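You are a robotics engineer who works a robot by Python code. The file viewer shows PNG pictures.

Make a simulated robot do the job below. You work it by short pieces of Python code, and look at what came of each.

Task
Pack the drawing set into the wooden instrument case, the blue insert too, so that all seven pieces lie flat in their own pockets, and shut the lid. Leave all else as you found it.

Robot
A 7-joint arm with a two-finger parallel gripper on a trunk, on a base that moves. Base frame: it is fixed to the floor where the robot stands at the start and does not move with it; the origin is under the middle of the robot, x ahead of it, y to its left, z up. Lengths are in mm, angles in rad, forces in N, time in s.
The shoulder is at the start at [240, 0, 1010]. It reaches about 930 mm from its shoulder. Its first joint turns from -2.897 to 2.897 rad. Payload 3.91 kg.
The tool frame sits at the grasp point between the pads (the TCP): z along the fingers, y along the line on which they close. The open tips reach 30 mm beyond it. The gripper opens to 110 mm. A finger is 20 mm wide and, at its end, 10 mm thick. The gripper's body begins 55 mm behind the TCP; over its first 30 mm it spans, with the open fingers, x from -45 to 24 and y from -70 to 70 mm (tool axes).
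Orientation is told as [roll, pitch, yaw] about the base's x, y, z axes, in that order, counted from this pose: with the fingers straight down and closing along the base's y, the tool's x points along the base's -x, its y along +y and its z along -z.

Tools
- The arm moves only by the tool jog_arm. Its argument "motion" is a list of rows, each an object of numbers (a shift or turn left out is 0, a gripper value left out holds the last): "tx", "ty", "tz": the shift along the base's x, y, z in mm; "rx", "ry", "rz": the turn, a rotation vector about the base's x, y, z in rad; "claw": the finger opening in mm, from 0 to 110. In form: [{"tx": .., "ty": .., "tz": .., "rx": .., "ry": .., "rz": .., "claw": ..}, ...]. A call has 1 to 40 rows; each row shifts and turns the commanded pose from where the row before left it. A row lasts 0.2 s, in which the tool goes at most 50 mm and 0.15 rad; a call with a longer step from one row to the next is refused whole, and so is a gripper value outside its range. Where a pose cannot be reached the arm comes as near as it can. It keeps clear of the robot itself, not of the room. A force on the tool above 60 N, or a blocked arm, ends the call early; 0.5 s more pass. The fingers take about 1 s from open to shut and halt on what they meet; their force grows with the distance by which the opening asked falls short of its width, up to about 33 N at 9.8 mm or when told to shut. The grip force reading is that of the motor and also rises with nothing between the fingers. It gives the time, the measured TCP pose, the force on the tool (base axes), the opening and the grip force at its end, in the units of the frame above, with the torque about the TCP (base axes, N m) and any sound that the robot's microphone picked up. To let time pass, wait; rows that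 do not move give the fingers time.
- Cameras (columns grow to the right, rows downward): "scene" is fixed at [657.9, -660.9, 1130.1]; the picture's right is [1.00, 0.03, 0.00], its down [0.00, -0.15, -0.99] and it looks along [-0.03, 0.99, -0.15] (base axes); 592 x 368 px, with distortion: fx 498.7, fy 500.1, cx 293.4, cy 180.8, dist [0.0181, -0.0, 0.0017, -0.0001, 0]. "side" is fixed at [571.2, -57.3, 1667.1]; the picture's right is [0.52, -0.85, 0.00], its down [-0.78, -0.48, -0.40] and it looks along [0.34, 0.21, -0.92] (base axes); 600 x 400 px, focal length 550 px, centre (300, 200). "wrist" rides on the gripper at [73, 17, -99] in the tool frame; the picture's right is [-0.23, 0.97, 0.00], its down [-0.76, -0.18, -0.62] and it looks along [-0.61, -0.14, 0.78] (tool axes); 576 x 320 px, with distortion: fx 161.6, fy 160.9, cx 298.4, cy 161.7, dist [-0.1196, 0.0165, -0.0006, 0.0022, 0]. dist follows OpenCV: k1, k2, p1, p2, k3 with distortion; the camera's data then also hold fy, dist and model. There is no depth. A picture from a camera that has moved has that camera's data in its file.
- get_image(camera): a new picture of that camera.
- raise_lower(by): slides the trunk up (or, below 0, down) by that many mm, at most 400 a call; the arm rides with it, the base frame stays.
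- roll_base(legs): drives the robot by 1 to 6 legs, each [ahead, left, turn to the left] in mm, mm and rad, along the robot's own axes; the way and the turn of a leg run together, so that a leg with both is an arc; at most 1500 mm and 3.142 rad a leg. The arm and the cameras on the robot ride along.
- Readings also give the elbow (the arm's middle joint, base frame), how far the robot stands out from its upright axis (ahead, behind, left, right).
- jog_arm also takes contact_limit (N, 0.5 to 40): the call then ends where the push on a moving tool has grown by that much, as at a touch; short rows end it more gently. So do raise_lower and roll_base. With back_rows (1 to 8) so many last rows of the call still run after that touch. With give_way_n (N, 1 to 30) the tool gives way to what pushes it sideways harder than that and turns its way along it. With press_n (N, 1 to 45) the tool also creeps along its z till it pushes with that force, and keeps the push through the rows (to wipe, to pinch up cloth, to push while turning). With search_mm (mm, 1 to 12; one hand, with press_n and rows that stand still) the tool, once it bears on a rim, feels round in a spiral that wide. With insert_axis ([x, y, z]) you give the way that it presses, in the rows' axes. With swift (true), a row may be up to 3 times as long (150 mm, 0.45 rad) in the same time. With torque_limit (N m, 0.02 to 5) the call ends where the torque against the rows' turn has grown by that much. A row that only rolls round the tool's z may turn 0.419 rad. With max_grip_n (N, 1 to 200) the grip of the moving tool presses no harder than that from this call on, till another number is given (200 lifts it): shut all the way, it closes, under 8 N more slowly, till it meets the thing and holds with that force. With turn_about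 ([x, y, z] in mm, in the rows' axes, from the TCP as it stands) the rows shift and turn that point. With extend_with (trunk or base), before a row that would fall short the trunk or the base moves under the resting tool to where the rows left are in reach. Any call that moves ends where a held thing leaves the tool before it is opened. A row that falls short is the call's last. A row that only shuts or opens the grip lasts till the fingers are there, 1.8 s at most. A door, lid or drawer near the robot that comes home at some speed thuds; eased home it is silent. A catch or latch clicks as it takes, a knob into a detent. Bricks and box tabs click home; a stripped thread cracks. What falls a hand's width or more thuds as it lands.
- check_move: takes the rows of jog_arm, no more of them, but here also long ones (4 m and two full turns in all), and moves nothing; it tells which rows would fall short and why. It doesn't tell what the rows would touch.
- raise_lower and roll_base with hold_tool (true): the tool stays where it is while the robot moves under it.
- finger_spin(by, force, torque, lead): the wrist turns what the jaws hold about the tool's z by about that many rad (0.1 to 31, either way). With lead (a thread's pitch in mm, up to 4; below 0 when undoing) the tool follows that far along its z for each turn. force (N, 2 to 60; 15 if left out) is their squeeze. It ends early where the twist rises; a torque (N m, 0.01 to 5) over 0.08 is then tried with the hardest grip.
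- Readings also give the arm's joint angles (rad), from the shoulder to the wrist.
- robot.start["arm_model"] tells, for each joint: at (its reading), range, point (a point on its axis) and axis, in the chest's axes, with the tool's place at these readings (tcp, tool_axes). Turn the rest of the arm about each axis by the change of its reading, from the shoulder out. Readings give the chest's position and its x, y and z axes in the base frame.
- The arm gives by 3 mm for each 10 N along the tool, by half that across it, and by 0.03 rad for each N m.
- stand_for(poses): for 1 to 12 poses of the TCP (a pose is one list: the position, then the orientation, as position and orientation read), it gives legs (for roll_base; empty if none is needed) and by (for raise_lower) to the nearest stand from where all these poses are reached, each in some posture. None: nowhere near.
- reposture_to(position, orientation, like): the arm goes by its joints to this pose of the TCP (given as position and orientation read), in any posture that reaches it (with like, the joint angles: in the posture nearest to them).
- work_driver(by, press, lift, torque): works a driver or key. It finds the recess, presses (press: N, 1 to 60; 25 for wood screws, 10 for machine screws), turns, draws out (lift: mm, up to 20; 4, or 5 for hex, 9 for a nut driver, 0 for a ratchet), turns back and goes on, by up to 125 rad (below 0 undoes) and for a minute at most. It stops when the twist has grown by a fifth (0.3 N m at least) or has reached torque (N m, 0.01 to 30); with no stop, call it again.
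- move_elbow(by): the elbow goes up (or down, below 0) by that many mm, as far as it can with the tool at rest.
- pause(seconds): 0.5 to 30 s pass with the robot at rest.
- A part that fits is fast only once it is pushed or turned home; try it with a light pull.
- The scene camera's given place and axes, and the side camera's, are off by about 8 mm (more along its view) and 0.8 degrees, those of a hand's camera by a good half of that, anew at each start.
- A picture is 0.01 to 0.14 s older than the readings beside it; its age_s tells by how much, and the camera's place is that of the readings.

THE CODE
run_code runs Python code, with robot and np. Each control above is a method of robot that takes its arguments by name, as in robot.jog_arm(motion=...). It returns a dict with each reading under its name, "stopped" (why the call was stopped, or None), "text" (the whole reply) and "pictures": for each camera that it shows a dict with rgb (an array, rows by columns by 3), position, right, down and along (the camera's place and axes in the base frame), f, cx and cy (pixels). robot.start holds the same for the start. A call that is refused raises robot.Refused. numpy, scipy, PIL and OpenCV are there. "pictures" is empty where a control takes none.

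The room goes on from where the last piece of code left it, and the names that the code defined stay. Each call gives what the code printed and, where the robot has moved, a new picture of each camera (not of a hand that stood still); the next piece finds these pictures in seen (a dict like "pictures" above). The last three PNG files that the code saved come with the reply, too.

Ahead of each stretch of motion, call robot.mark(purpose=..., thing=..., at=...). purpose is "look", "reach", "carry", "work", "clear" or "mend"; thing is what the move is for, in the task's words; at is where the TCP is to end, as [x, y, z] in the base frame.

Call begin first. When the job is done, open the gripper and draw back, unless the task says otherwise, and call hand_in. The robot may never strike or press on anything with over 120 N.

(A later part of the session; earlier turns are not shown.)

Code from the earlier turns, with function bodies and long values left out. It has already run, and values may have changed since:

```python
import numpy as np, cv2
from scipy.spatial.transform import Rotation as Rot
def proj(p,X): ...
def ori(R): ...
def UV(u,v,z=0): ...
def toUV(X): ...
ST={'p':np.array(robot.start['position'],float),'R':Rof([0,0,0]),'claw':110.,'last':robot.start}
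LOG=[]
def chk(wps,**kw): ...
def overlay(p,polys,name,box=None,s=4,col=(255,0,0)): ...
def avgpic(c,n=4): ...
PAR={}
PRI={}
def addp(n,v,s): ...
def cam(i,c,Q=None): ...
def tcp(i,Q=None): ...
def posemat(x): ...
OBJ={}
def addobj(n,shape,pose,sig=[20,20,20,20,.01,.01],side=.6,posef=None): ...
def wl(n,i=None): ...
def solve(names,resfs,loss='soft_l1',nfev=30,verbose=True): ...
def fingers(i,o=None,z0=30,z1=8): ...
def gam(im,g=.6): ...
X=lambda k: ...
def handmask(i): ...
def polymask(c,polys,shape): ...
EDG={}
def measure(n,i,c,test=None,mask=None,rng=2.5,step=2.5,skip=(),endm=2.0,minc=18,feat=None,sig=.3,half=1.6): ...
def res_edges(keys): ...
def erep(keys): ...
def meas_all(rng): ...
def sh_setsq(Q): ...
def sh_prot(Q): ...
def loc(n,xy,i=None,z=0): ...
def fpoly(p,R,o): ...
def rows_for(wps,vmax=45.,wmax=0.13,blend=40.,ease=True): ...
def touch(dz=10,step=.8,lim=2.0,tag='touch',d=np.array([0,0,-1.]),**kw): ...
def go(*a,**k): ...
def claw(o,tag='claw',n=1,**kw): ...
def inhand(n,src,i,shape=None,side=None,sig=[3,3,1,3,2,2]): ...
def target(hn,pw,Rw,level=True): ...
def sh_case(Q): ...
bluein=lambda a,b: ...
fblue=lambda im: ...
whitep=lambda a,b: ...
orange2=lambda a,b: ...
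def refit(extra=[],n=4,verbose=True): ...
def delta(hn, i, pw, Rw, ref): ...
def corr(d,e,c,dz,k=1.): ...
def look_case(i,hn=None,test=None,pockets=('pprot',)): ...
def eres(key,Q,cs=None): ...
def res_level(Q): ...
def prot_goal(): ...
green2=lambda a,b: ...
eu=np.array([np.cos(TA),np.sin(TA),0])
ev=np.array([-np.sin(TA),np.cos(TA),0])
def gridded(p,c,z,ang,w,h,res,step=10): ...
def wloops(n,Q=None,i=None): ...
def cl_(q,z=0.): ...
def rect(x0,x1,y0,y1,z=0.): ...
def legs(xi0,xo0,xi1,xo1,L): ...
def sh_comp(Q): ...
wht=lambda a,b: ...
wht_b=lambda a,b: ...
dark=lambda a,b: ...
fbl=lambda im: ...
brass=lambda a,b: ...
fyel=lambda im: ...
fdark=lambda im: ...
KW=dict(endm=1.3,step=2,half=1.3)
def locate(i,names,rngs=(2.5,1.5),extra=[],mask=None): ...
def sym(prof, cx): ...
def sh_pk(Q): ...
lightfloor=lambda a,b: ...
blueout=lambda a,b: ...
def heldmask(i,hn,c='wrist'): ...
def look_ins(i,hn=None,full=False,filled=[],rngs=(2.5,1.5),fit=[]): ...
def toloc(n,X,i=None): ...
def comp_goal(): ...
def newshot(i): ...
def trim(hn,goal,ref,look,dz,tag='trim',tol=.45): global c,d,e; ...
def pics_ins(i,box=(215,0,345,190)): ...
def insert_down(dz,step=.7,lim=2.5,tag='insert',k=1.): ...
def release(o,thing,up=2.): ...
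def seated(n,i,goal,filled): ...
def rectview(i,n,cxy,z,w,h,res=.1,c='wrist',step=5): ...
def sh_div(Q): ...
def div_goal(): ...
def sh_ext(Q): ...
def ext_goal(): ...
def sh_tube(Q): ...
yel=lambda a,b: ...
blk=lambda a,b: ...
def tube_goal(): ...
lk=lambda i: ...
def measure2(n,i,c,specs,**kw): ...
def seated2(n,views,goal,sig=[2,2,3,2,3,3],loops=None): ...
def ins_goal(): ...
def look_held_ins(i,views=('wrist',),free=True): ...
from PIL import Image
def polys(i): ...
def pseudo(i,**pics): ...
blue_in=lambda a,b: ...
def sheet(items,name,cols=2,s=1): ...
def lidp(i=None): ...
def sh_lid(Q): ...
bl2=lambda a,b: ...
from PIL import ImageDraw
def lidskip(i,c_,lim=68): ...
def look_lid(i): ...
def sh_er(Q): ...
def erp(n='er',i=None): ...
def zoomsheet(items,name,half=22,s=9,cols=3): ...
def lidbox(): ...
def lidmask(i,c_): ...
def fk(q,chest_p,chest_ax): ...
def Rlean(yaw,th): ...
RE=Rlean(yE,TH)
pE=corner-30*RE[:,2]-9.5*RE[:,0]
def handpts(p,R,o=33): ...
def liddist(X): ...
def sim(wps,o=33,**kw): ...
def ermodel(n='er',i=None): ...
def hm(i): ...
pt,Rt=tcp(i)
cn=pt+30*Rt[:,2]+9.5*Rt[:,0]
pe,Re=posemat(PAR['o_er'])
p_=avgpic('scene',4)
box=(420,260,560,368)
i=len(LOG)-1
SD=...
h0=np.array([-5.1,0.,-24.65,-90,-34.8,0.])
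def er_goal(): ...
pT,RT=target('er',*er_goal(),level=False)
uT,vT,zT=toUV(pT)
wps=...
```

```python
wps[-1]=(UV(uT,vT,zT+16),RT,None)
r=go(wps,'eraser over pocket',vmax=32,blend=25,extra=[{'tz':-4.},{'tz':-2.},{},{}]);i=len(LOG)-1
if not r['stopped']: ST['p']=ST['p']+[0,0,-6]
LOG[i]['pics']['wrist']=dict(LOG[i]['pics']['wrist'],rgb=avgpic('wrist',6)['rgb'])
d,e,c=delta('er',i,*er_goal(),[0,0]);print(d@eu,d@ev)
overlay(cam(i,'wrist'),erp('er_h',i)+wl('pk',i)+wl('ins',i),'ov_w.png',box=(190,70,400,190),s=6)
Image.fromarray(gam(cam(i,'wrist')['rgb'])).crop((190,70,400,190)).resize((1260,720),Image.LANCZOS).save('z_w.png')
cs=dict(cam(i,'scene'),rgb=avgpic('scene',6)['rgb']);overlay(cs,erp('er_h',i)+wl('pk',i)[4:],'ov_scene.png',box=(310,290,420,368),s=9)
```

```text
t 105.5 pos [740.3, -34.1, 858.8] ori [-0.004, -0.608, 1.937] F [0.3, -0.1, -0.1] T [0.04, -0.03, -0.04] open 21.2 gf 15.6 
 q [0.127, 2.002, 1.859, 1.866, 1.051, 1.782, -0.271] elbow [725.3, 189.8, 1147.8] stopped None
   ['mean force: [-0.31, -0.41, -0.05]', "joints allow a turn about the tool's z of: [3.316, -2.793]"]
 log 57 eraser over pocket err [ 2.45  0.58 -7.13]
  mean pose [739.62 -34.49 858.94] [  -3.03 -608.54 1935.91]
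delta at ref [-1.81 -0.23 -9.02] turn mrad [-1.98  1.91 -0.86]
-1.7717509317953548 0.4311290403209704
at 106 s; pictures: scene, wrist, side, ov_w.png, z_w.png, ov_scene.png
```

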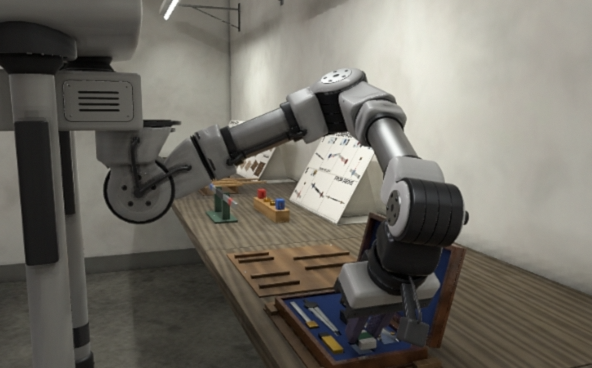

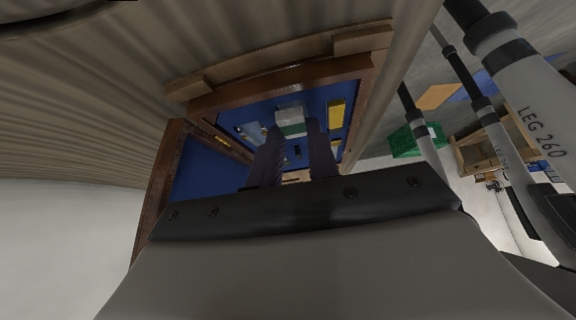

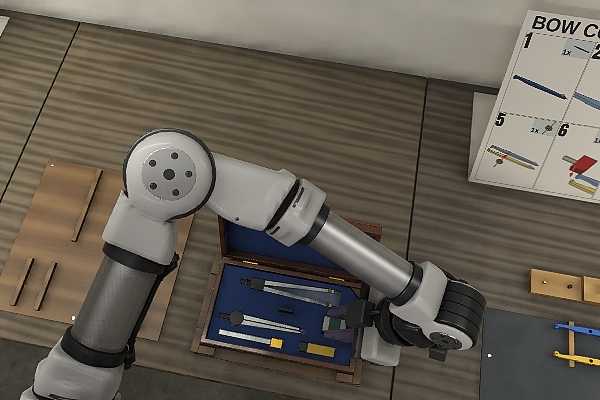

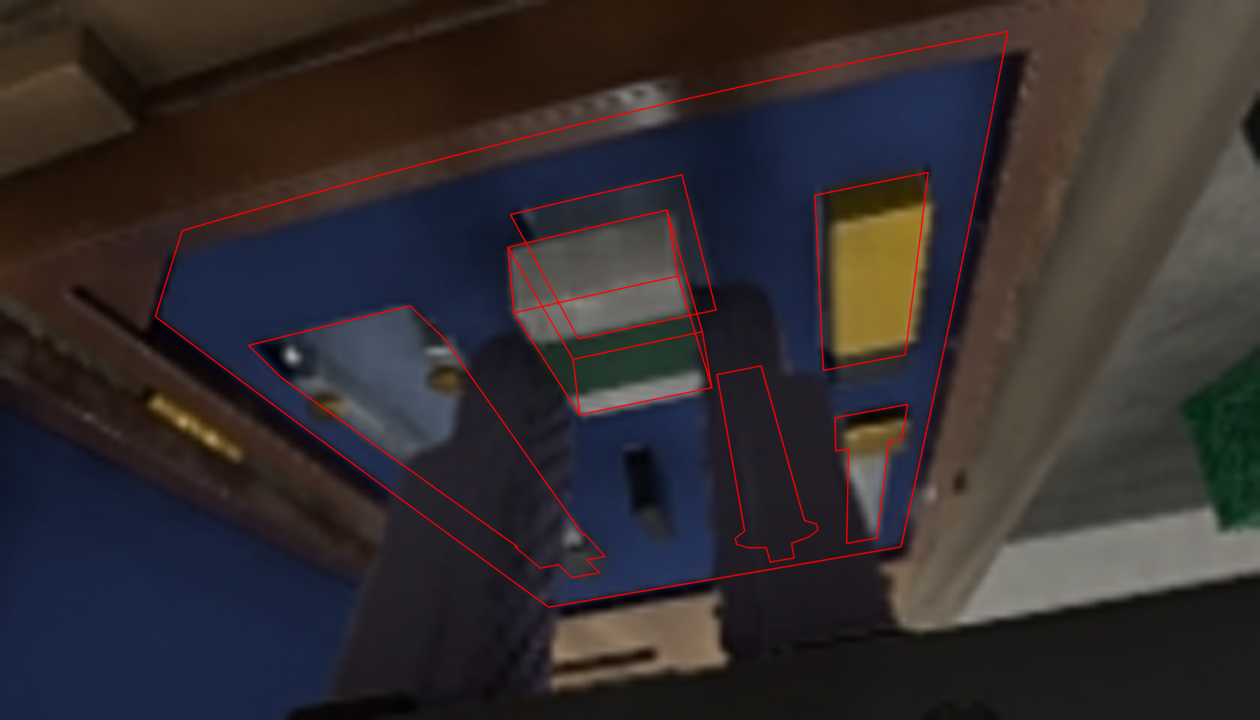

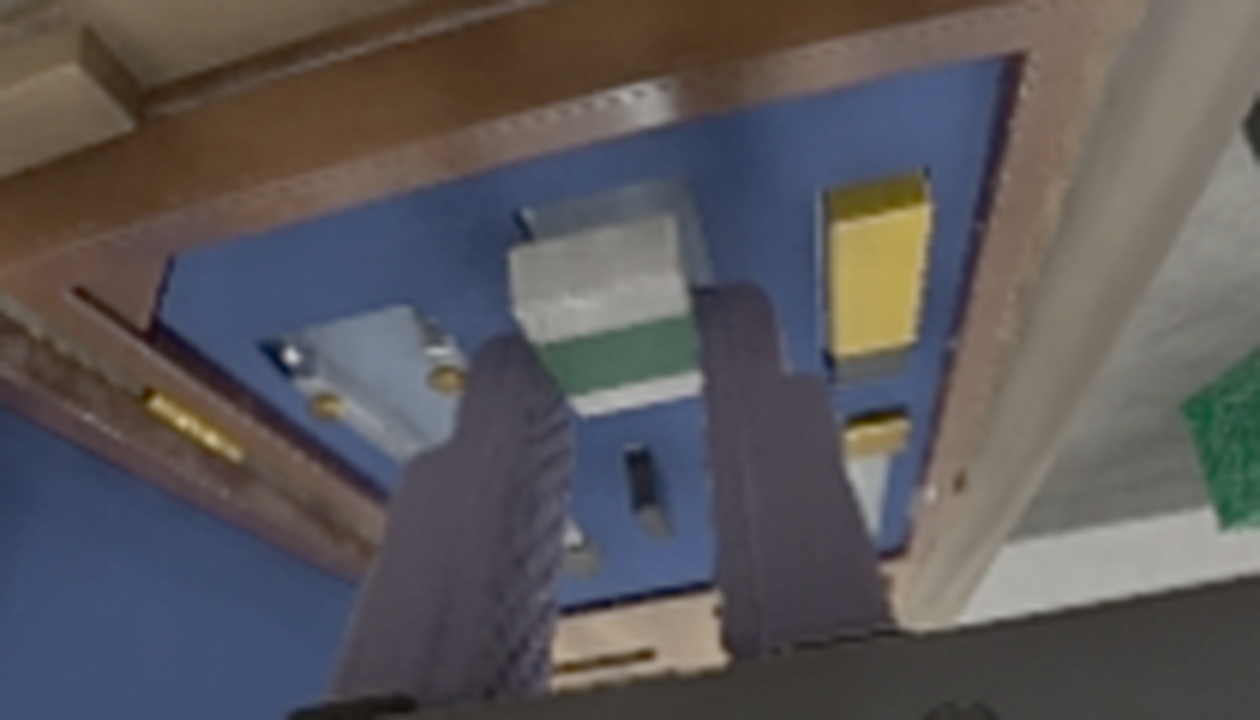

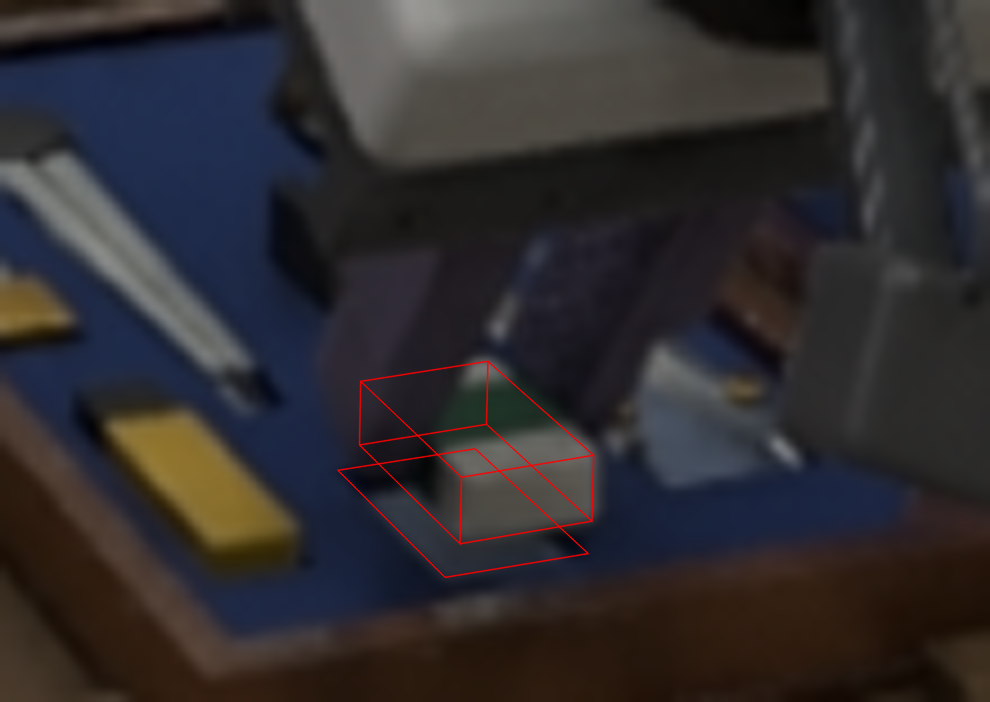

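```python
def look_er(i):
    m=polymask(cam(i,'wrist'),[l for l in erp('er_h',i)[:2]]+[np.array([a,b,b-[0,0,10],a-[0,0,10]]) for a,b in zip(erp('er_h',i)[0][:-1],erp('er_h',i)[0][1:])],(320,576))
    nl=[len(l)-1 for l,t in OBJ['pk']['shape'](PAR)]
    for rng in(2.5,1.3):
        measure('pk',i,'wrist',lambda a,b:b[2]>b[0]+12 and a[0]>b[0]+3,rng=rng,mask=m,minc=8,feat=lambda im:im[...,:2],skip=[(li,e) for li in(1,2,3) for e in range(nl[li])],**KW)
        E=EDG['pk',i,'wrist'];L_=wloops('pk',None,i);C=cam(i,'wrist')['position']
        ok=[abs(np.diff(L_[int(a)][0][int(b):int(b)+2],axis=0)[0]@ev)<3 for a,b in E[:,:2]];EDG['pk',i,'wrist']=E[np.array(ok,bool)]
        measure('ins',i,'wrist',lambda a,b:a[2]>a[0]+12 and b[2]<a[2]-10,rng=rng,mask=m,minc=10,feat=lambda im:im[...,2],skip=[(0,0),(0,1)],**KW)
        measure('case',i,'wrist',bluein,rng=rng,feat=fblue,minc=12,sig=.4,mask=m,skip=[(0,k) for k in range(4)],**KW)
        ks=[(n,i,'wrist') for n in('pk','ins','case') if len(EDG[n,i,'wrist'])];SD=solve(['dp%d'%i],[res_edges(ks)],verbose=False)
    erep(ks);print(PAR['dp%d'%i],SD);return ks
ks=look_er(57);d,e,c=delta('er',57,*er_goal(),[0,0]);print(d@eu,d@ev)
box=(190,70,400,190);im=Image.fromarray(gam(cam(57,'wrist')['rgb'])).crop(box).resize((1260,720),Image.LANCZOS);D=ImageDraw.Draw(im)
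for k in ks:
    for r_ in EDG[k]: x,y=(r_[4:6]-box[:2]+.5)*6;D.ellipse([x-2,y-2,x+2,y+2],fill=(255,0,0))
for l in erp('er_h',57)[:2]+wl('pk',57)[4:]: D.line([tuple(x) for x in (proj(cam(57,'wrist'),l)-box[:2]+.5)*6],fill=(255,255,0))
im.save('ov_w.png')
cs=dict(cam(57,'side'),rgb=avgpic('side',6)['rgb']);cs0=dict(cam(54,'side'))
cen=loc('ins',PAR['k_er'][:2],z=0)
zoomsheet([(cs0,wl('pk',57)[3:],cen),(cs,erp('er_h',57)[:1],cen),(cs,[],cen)],'er.png',half=24,s=10)
```

```text
('pk', 57, 'wrist') 4 mean -0.46 rms 0.94
('ins', 57, 'wrist') 44 mean 0.03 rms 0.14
('case', 57, 'wrist') 71 mean 0.01 rms 0.27
[-0.    0.26  0.33  0.17  0.49  1.14] {'dp57': array([0.14, 0.12, 0.11, 0.97, 1.25, 1.22])}
delta at ref [-1.78 -0.5  -9.35] turn mrad [-2.15  1.41 -2.  ]
-1.8439861787609233 0.1765725953612409
at 106 s; pictures: ov_w.png, er.png
```

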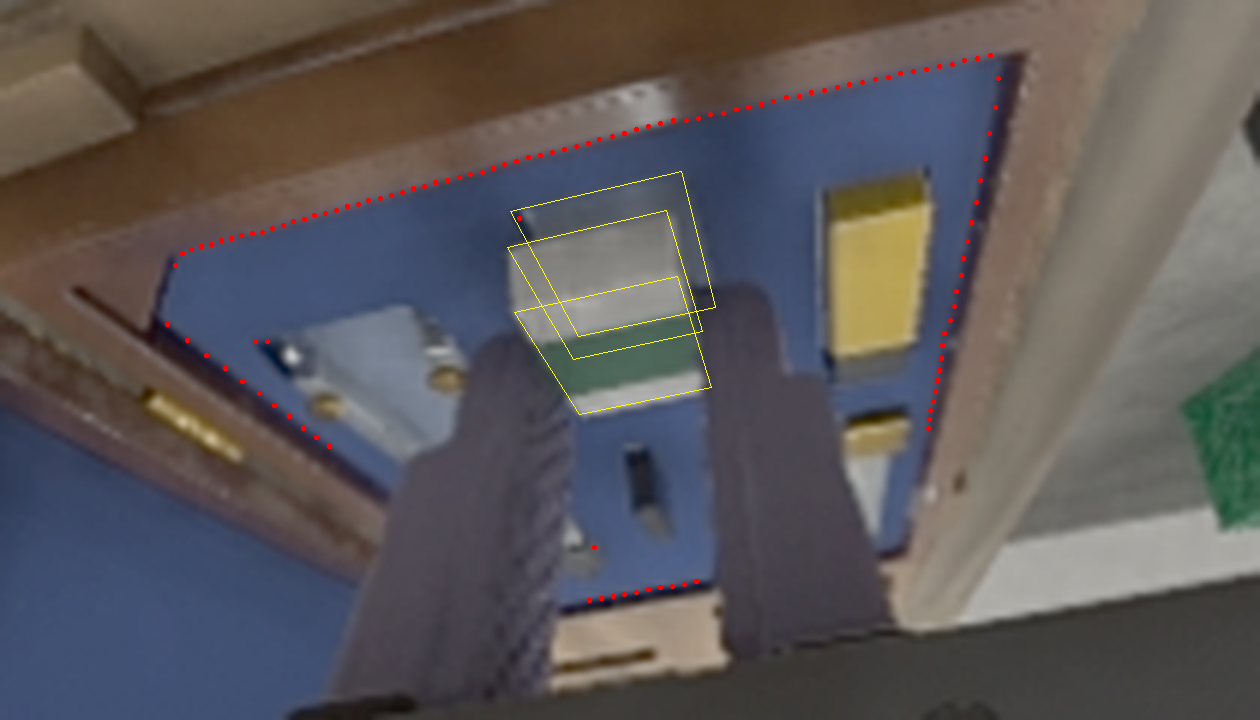

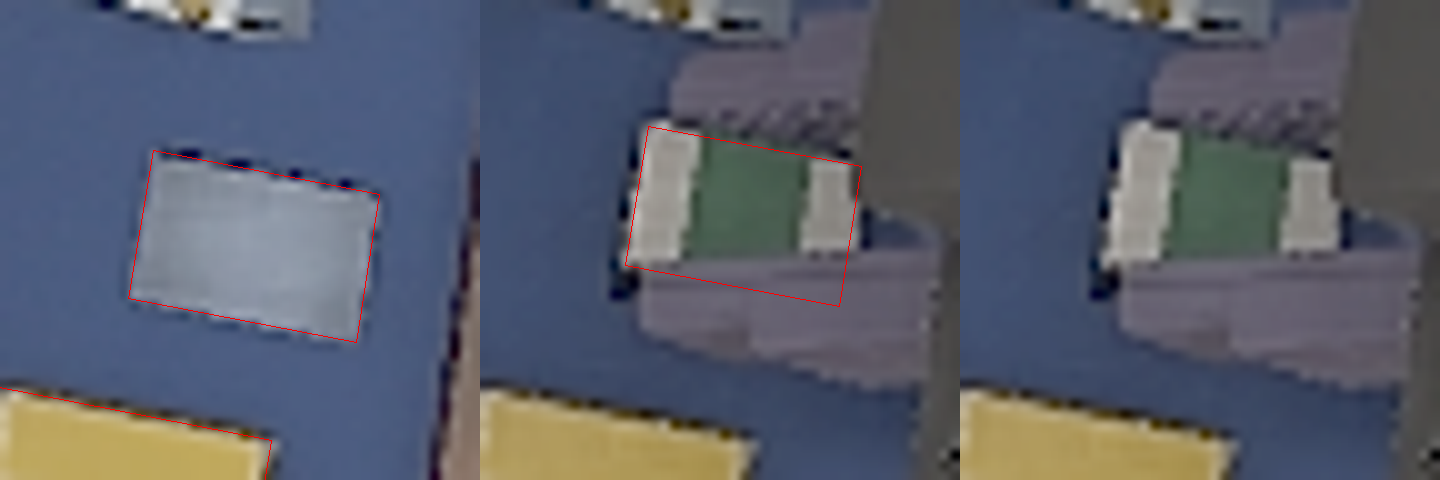

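```python
d=d-0.2*eu
r=go([corr(d,e,c,-2.3,.9)],'trim eraser',vmax=4,extra=[{},{}]);i=len(LOG)-1
LOG[i]['pics']['wrist']=dict(LOG[i]['pics']['wrist'],rgb=avgpic('wrist',6)['rgb'])
ks=look_er(i);d,e,c=delta('er',i,*er_goal(),[0,0]);print(d@eu,d@ev)
def show_er(i):
    box=(255,85,335,150);s=14;ims=[]
    for ov in(0,1):
        im=Image.fromarray(gam(cam(i,'wrist')['rgb'])).crop(box).resize((80*s//2*1,65*s//2*1),Image.BICUBIC);D=ImageDraw.Draw(im)
        if ov:
            for l in erp('er_h',i)[:2]+wl('pk',i)[4:]: D.line([tuple(x) for x in (proj(cam(i,'wrist'),l)-box[:2]+.5)*s/2],fill=(255,255,0))
        ims.append(im)
    S=Image.new('RGB',(ims[0].width*2,ims[0].height));S.paste(ims[0],(0,0));S.paste(ims[1],(ims[0].width,0));S.save('ov_w.png')
    cs=dict(cam(i,'side'),rgb=avgpic('side',6)['rgb'])
    zoomsheet([(cs0,wl('pk',i)[3:],cen),(cs,erp('er_h',i)[:1],cen),(cs,[],cen)],'er.png',half=24,s=10)
show_er(i)
```

```text
t 106.2 pos [737.1, -36.1, 855.8] ori [-0.002, -0.608, 1.937] F [0.2, 0.4, -0.3] T [0.01, 0.0, 0.02] open 21.2 gf 15.4 
 q [0.131, 1.998, 1.861, 1.869, 1.051, 1.778, -0.278] elbow [725.3, 190.1, 1148.7] stopped None
   ['mean force: [0.08, 0.21, -0.24]', "joints allow a turn about the tool's z of: [3.316, -2.793]"]
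 log 58 trim eraser err [ 1.05 -0.91 -1.83]
  mean pose [737.28 -36.07 856.79] [  -1.49 -608.19 1935.85]
('pk', 58, 'wrist') 3 mean -0.72 rms 0.31
('ins', 58, 'wrist') 39 mean -0.00 rms 0.16
('case', 58, 'wrist') 71 mean 0.03 rms 0.18
[0.29 0.85 0.31 1.32 0.17 0.76] {'dp58': array([0.14, 0.13, 0.12, 0.98, 1.26, 1.29])}
delta at ref [ 0.28  0.48 -7.19] turn mrad [-2.52  0.68 -2.44]
0.43460314606786427 0.3501344482458841
at 106 s; pictures: scene, wrist, side, ov_w.png, er.png
```

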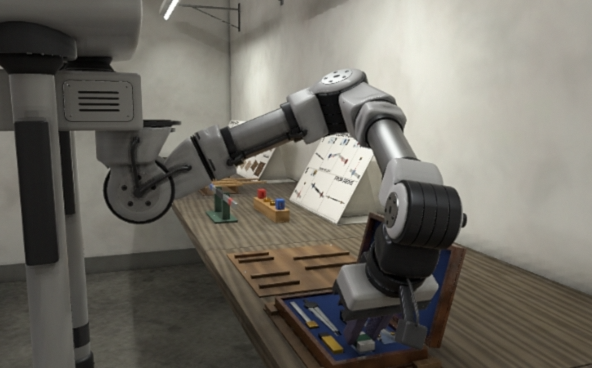

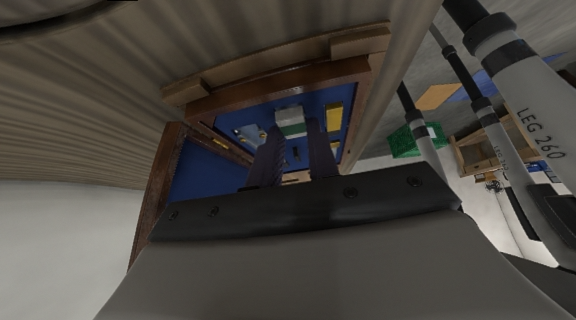

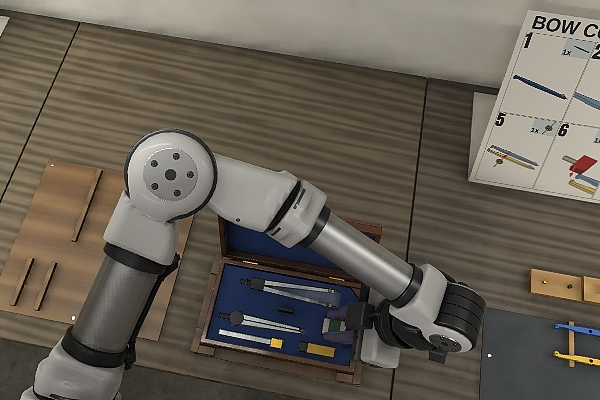

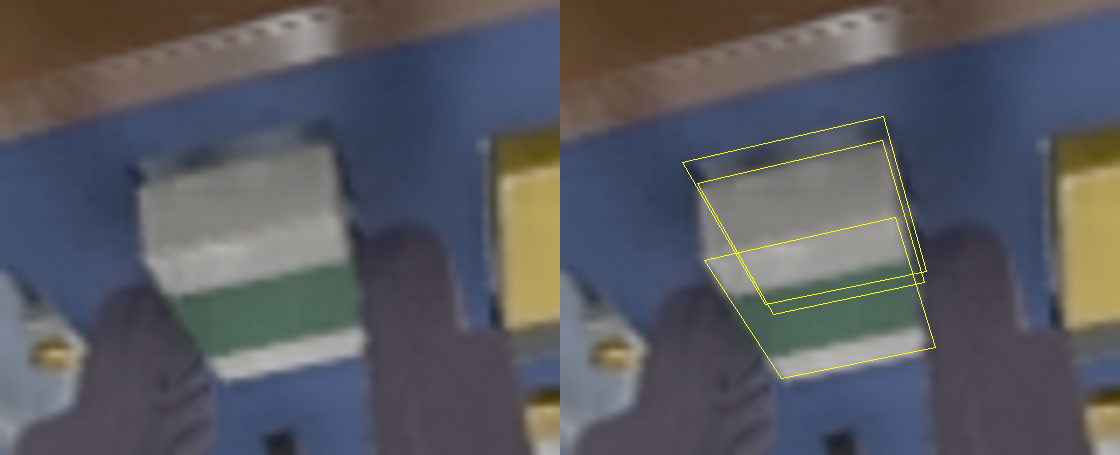

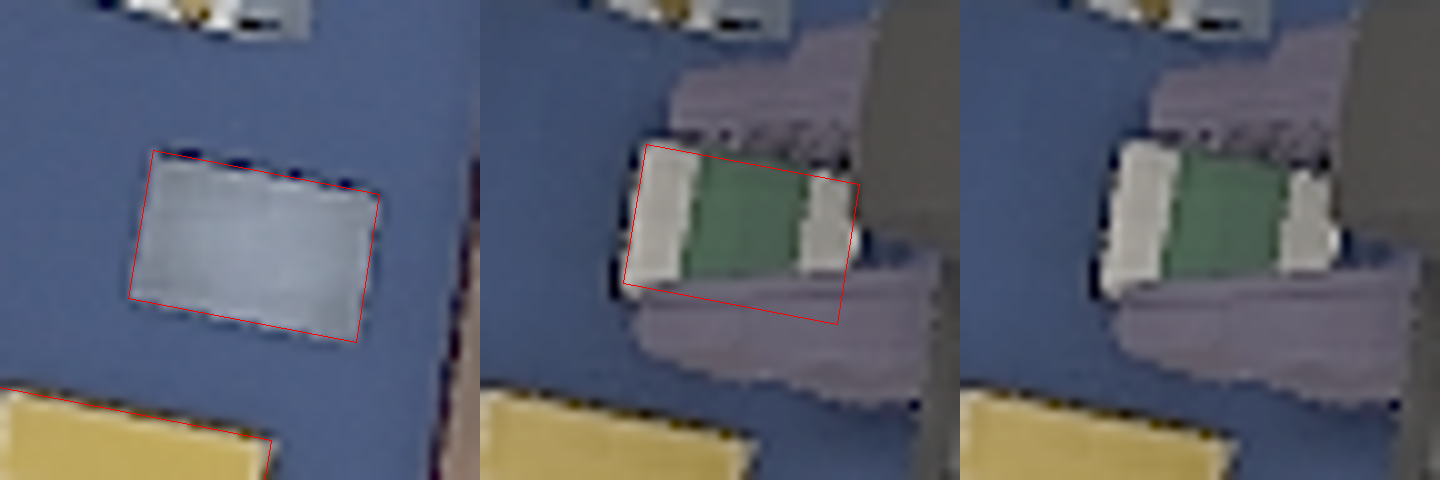

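```python
d=d-0.25*eu
r=insert_down(9.5,step=.7,lim=2.5,tag='eraser in',k=.5);i=len(LOG)-1
LOG[i]['pics']['wrist']=dict(LOG[i]['pics']['wrist'],rgb=avgpic('wrist',6)['rgb'])
ks=look_er(i);d,e,c=delta('er',i,*er_goal(),[0,0]);print(d@eu,d@ev);show_er(i)
```

```text
t 109.2 pos [737.3, -34.4, 851.8] ori [-0.002, -0.608, 1.937] F [0.6, -0.1, -0.9] T [0.01, 0.0, -0.01] open 21.2 gf 15.4 
 q [0.129, 1.991, 1.868, 1.874, 1.059, 1.77, -0.281] elbow [723.8, 191.6, 1143.9] stopped stopped in row 12: the force on the tool changed by as much as was asked; the commanded pose now lies on the row's line, as far along as the tool got
   ["joints allow a turn about the tool's z of: [3.316, -2.793]", "stopped in row 12: the force on the tool changed by as much as was asked; the commanded pose now lies on the row's line, as far along as the tool got"]
 log 59 eraser in [737.31 -34.12 852.05]
('pk', 59, 'wrist') 2 mean -1.23 rms 0.52
('ins', 59, 'wrist') 39 mean 0.00 rms 0.10
('case', 59, 'wrist') 73 mean 0.01 rms 0.18
[-0.31  0.32 -0.53  0.26  0.19  0.86] {'dp59': array([0.14, 0.13, 0.11, 0.96, 1.23, 1.32])}
delta at ref [ 0.85 -0.91 -1.59] turn mrad [-1.56  0.87 -2.81]
0.4703948350344278 -1.1557018706067874
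at 109 s; pictures: scene, wrist, side, ov_w.png, er.png
```

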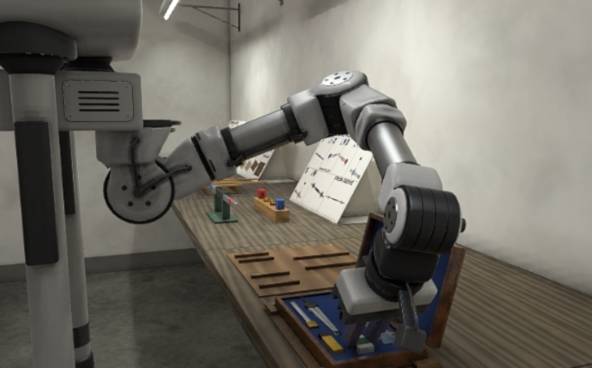

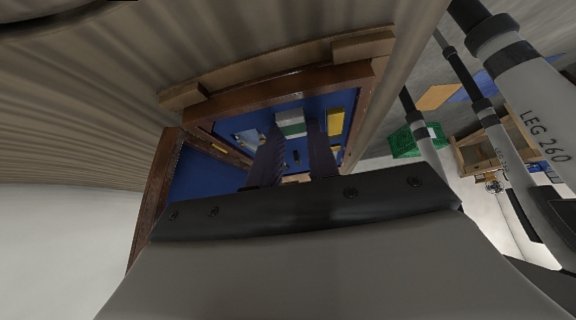

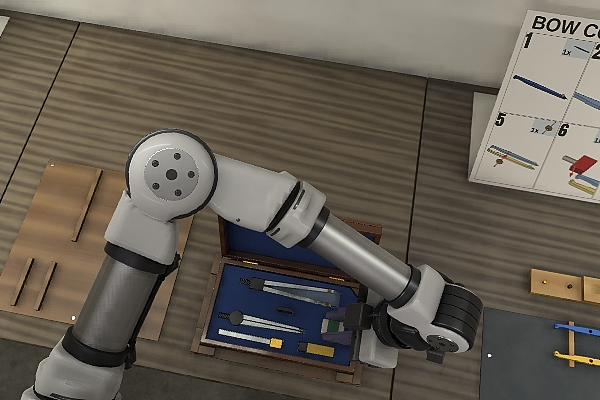

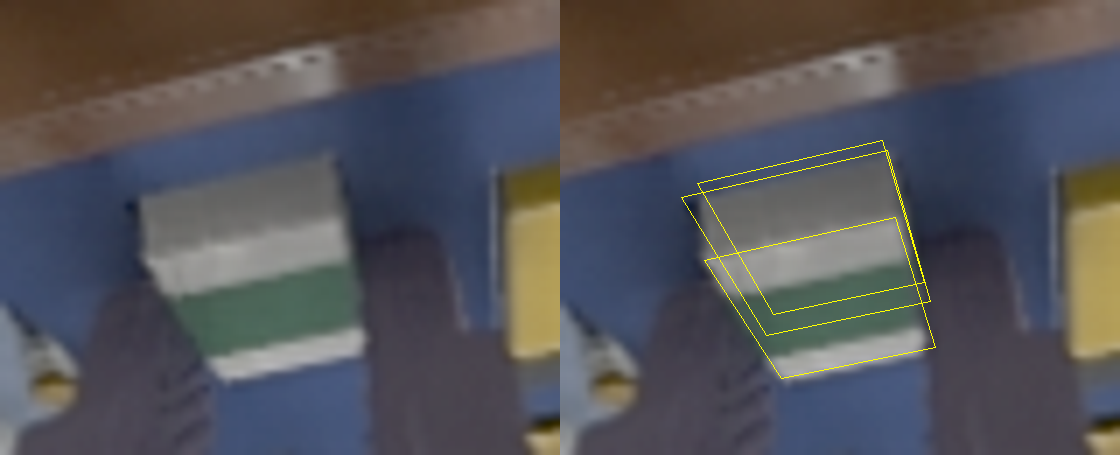

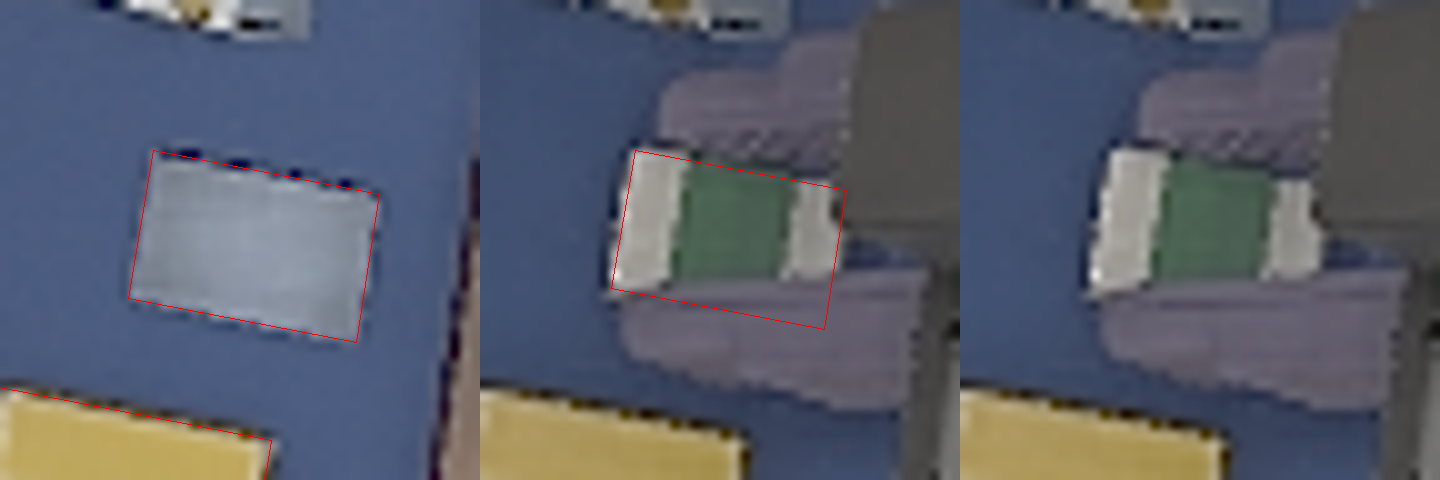

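```python
ST['p']=ST['p']-0.3*ev
i=release(28,'eraser',up=0.5)
LOG[i]['pics']['wrist']=dict(LOG[i]['pics']['wrist'],rgb=avgpic('wrist',6)['rgb'])
ks=look_er(i)
pw,Rw=er_goal();addobj('er_s',sh_er,np.r_[pw,PAR['o_ins'][3],0,0],sig=[1,1,2,1.5,3,3],side=0)
for rng in(2,1.3):
    measure('er_s',i,'wrist',lambda a,b:True,rng=rng,sig=.4,**KW);SD=solve(['o_er_s'],[res_edges([('er_s',i,'wrist')])],verbose=False)
print(toUV(PAR['o_er_s'][:3])-toUV(pw),PAR['o_er_s'][3:],SD)
zoomsheet([(cam(i,'wrist'),[],cen),(cam(i,'wrist'),erp('er_s')[:1],cen),(dict(cam(i,'scene'),rgb=avgpic('scene',6)['rgb']),[],cen)],'er.png',half=30,s=8)
```

```text
t 110.8 pos [737.3, -34.4, 851.9] ori [-0.002, -0.608, 1.937] F [-0.6, -0.3, 0.1] T [-0.01, -0.03, 0.02] open 27.9 gf 0.1 
 q [0.129, 1.991, 1.868, 1.874, 1.059, 1.77, -0.281] elbow [723.8, 191.6, 1143.9] stopped None
   ['mean force: [0.1, -0.11, -0.12]', "joints allow a turn about the tool's z of: [3.316, -2.793]"]
('pk', 60, 'wrist') 2 mean -0.62 rms 0.08
('ins', 60, 'wrist') 38 mean -0.01 rms 0.09
('case', 60, 'wrist') 73 mean 0.01 rms 0.15
[-0.14  0.45 -0.55  1.    0.19  0.86] {'dp60': array([0.14, 0.14, 0.11, 0.86, 1.23, 1.39])}
[-0.61  0.53  1.1 ] [21.1  -0.32 -0.12] {'o_er_s': array([0.26, 0.87, 0.52, 0.67, 0.38, 0.78])}
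at 111 s; pictures: scene, wrist, side, er.png
```

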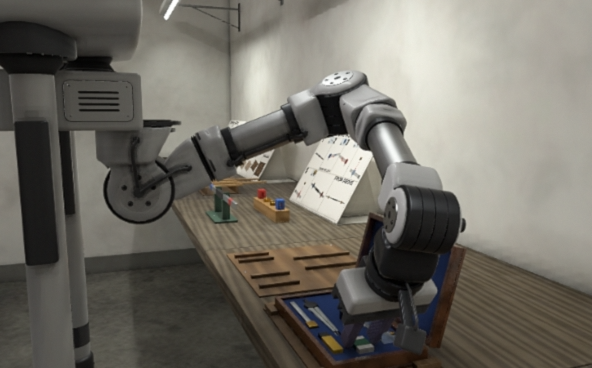

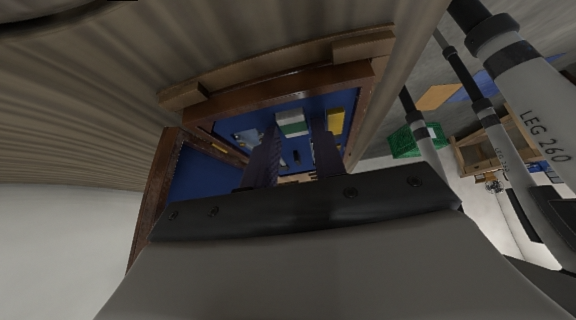

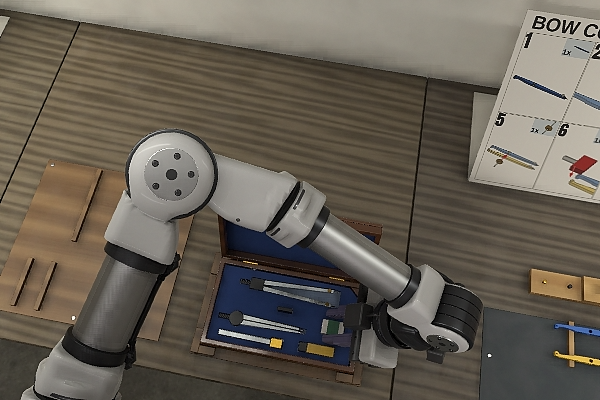

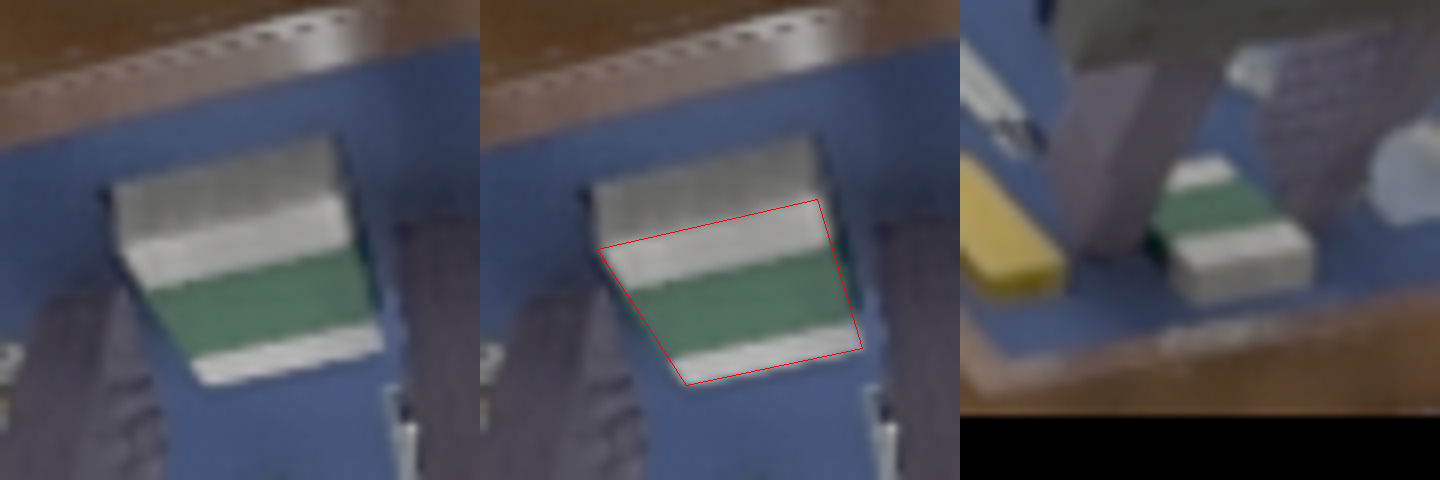

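```python
pl,Rl=posemat(PAR['o_lid'])
def L_(x,y,z): return pl+Rl@np.array([x,y,z],float)
def tabbox(x1=79,w=16,z0=-7,z1=-10,y0=-.9):
    out=[]
    for z in(z0,z1): out.append(np.array([L_(x,y0+y,z) for x,y in[(67,-w),(x1,-w),(x1,w),(67,w),(67,-w)]]))
    return out
tabc=L_(73,0,-8)
vis=[]
for i in range(61):
    cm=cam(i,'wrist');D=tabc-cm['position'];u=proj(cm,tabc)
    if D@cm['along']/np.linalg.norm(D)>.4 and 0<u[0]<576 and 0<u[1]<320 and not handmask(i)[int(u[1]),int(u[0])]: vis.append((i,u.round(0).tolist(),round(np.linalg.norm(D))))
print(vis)
lb=[np.vstack([l,l[:1]]) for l in lidbox()]
def dense(l,n=12): return np.vstack([np.linspace(a,b,n) for a,b in zip(l[:-1],l[1:])])
zoomsheet([(cam(49,'scene'),[],tabc),(cam(49,'scene'),tabbox()+lb,tabc),(cam(49,'side'),[],tabc),(cam(49,'side'),tabbox()+lb,tabc)],'tab.png',half=18,s=14,cols=2)
ims=[]
for i in(50,51):
    cm=cam(i,'wrist');box=(0,230,160,320);im=Image.fromarray(gam(cm['rgb'])).crop(box).resize((960,540),Image.BICUBIC);D=ImageDraw.Draw(im)
    for l in tabbox()+[np.array([L_(67,-30,z),L_(67,30,z)]) for z in(0,-18)]: D.line([tuple(x) for x in (proj(cm,dense(l))-box[:2]+.5)*6],fill=(255,0,0))
    ims.append(im)
S=Image.new('RGB',(960,1080));S.paste(ims[0],(0,0));S.paste(ims[1],(0,540));S.save('tab_w.png')
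```

```text
[(50, [97.0, 286.0], 145), (51, [84.0, 296.0], 144)]
at 111 s; pictures: tab.png, tab_w.png
```

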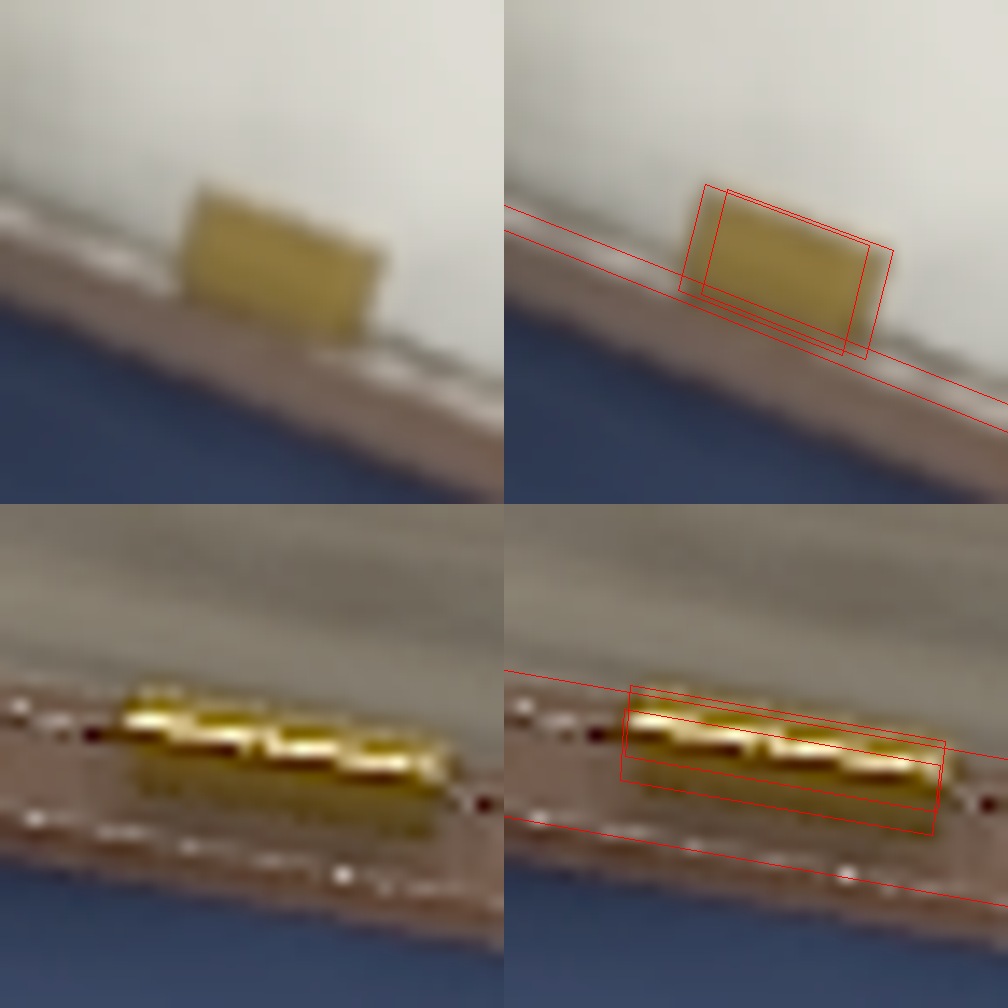

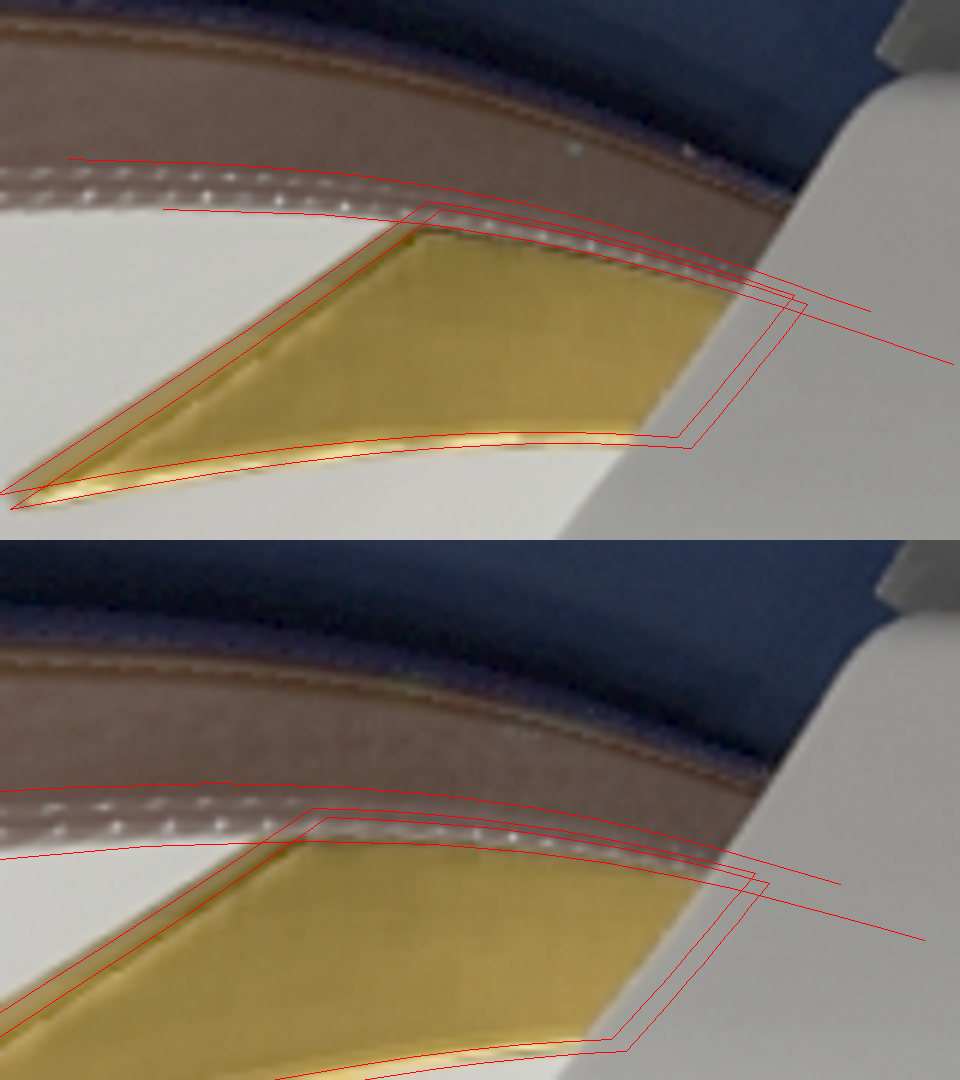

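```python
H0=UV(754.5,-278,826);obs=[]
for i,c_ in[(1,'wrist'),(7,'wrist'),(9,'wrist'),(11,'wrist'),(15,'wrist'),(17,'wrist'),(52,'wrist'),(53,'wrist'),(57,'wrist'),(58,'wrist'),(60,'wrist')]:
    cm=cam(i,c_);u=proj(cm,H0);im=cm['rgb'].astype(float)
    y=np.clip(np.minimum(im[...,0],im[...,1]*1.25)-im[...,2]-35,0,25)
    m=np.zeros(y.shape,np.uint8);a,b=proj(cm,[H0-18*ev,H0+18*ev]);cv2.line(m,tuple(np.round(a).astype(int).tolist()),tuple(np.round(b).astype(int).tolist()),1,11)
    w=y*m
    if w.sum()<50: continue
    Y,X=np.mgrid[:y.shape[0],:y.shape[1]];cc=np.array([(w*X).sum(),(w*Y).sum()])/w.sum();obs.append((cm,cc));print(i,u.round(1),cc.round(1),w.sum())
from scipy.optimize import least_squares
s_=least_squares(lambda X:np.concatenate([proj(cm,X)-cc for cm,cc in obs]),H0);print(toUV(s_.x),s_.fun.round(1))
Hk=toUV(s_.x)
print('lid centre rel hinge',(toUV(pl)-Hk)[[0,2]],np.linalg.norm((toUV(pl)-Hk)[[0,2]]),'case centre rel',(toUV(PAR['o_case'][:3])-Hk)[[0,2]])
print('hinge in lid frame',(s_.x-pl)@Rl)
```

```text
1 [189.4 174.6] [188.2 174.6] 764.75
7 [140.1 135.6] [137.9 134.8] 1764.75
9 [134.9 140.5] [132.5 139.7] 2152.0
11 [134.1 140.9] [131.8 140.2] 2080.25
15 [209.4 132.6] [209.5 131.6] 2670.0
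17 [206.9 138. ] [206.9 137.3] 2679.75
52 [188.6  70.7] [188.5  68.6] 3513.5
53 [187.9  72. ] [187.6  69.8] 3463.25
57 [221.2 140. ] [221.7 140.4] 998.75
58 [219.3 142.5] [220.3 143.2] 1055.0
60 [218.3 147. ] [219.4 147.8] 947.75
[ 752.8  -279.2   827.56] [-0.2 -0.  -0.1 -0.2 -0.  -0.1 -0.2 -0.2  0.1  0.2  0.1  0.  -0.   0.1  0.1  0.3  0.2  0.2 -0.4 -0.1 -0.5 -0.2]
lid centre rel hinge [20.73 64.93] 68.156048794376 case centre rel [-68.06  -1.48]
hinge in lid frame [-68.   -71.66   4.37]
at 111 s; pictures: none, as the robot has not moved
```

```python
uc,vc,_=toUV(PAR['o_case'][:3]);vt=-208.5
P_open=toUV(L_(76.3,-.9,-8.5))[[0,2]];P_shut=np.array([uc-76.3,826.7+8.5])
Hh=np.array([754.3,826.0])
ra,rb=np.linalg.norm(P_open-Hh),np.linalg.norm(P_shut-Hh)
aa,ab=[np.arctan2(P[1]-Hh[1],-(P[0]-Hh[0])) for P in(P_open,P_shut)]
print(P_open,P_shut,ra,rb,np.degrees([aa,ab]))
yL=np.radians(20.95)
def arcpose(f,lean0=np.radians(13),lean1=0.):
    a=aa+(ab-aa)*f;rr=ra+(rb-ra)*f;P=UV(Hh[0]-rr*np.cos(a),vt,Hh[1]+rr*np.sin(a))
    R=Rlean(yL,lean0+(lean1-lean0)*min(f,1))
    return P-25.4*R[:,2]+5.0*R[:,0],R
for f in(0,.5,1):
    p_,R_=arcpose(f);print(toUV(p_),(toUV(R_[:,2]*100)-toUV(np.zeros(3))),toUV(R_[:,0]*100)-toUV(np.zeros(3)))
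pG,RG=arcpose(0)
u0,v0,z0=toUV(ST['p'])
wps=[(UV(u0,v0-10,z0+32),None,None),(UV(690,-250,990),Rlean(np.radians(55),-.1),44),(UV(770,-212,1030),Rlean(yL,.15),44),(pG-26*RG[:,2],RG,44)]
sim(wps,o=44,blend=30)
arc=[(*arcpose(f),None) for f in np.linspace(0,1,7)]
chk(wps+arc,blend=5)
```

```text
[800.23 964.47] [608.44 835.2 ] 145.88391903282007 146.1466301533977 [108.35   3.61]
[ 801.07 -208.5   990.34] [-22.5    0.01 -97.44] [-97.44   0.05  22.5 ]
[ 670.51 -208.5   972.83] [-11.32   0.01 -99.36] [-99.36   0.05  11.32]
[ 603.44 -208.5   860.6 ] [   0.    0. -100.] [-100.      0.05    0.  ]
[ 675. -303.  875.] lid 36.1 lowest 844.8 44.0
[ 677. -299.  896.] lid 40.7 lowest 864.4 44.0
[ 678. -293.  910.] lid 41.3 lowest 876.9 44.0
[ 680. -286.  922.] lid 44.6 lowest 888.6 44.0
[ 682. -280.  934.] lid 50.6 lowest 900.5 44.0
[ 684. -273.  946.] lid 57.5 lowest 912.7 44.0
[ 685. -267.  958.] lid 60.3 lowest 925.3 44.0
[ 688. -260.  971.] lid 63.3 lowest 938.1 44.0
[ 692. -253.  982.] lid 64.2 lowest 950.2 44.0
[ 700. -246.  992.] lid 61.9 lowest 961.2 44.0
[ 713. -239. 1001.] lid 55.6 lowest 970.6 44.0
[ 728. -232. 1009.] lid 47.6 lowest 978.4 44.0
[ 744. -224. 1017.] lid 42.7 lowest 985.9 44.0
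[ 762. -217. 1024.] lid 40.2 lowest 992.7 44.0
[ 793. -210. 1021.] lid 33.0 lowest 989.8 44.0
[ 807. -209. 1016.] lid 30.8 lowest 984.2 44.0
23 every row is in reach
at 111 s; pictures: scene, wrist, side
```

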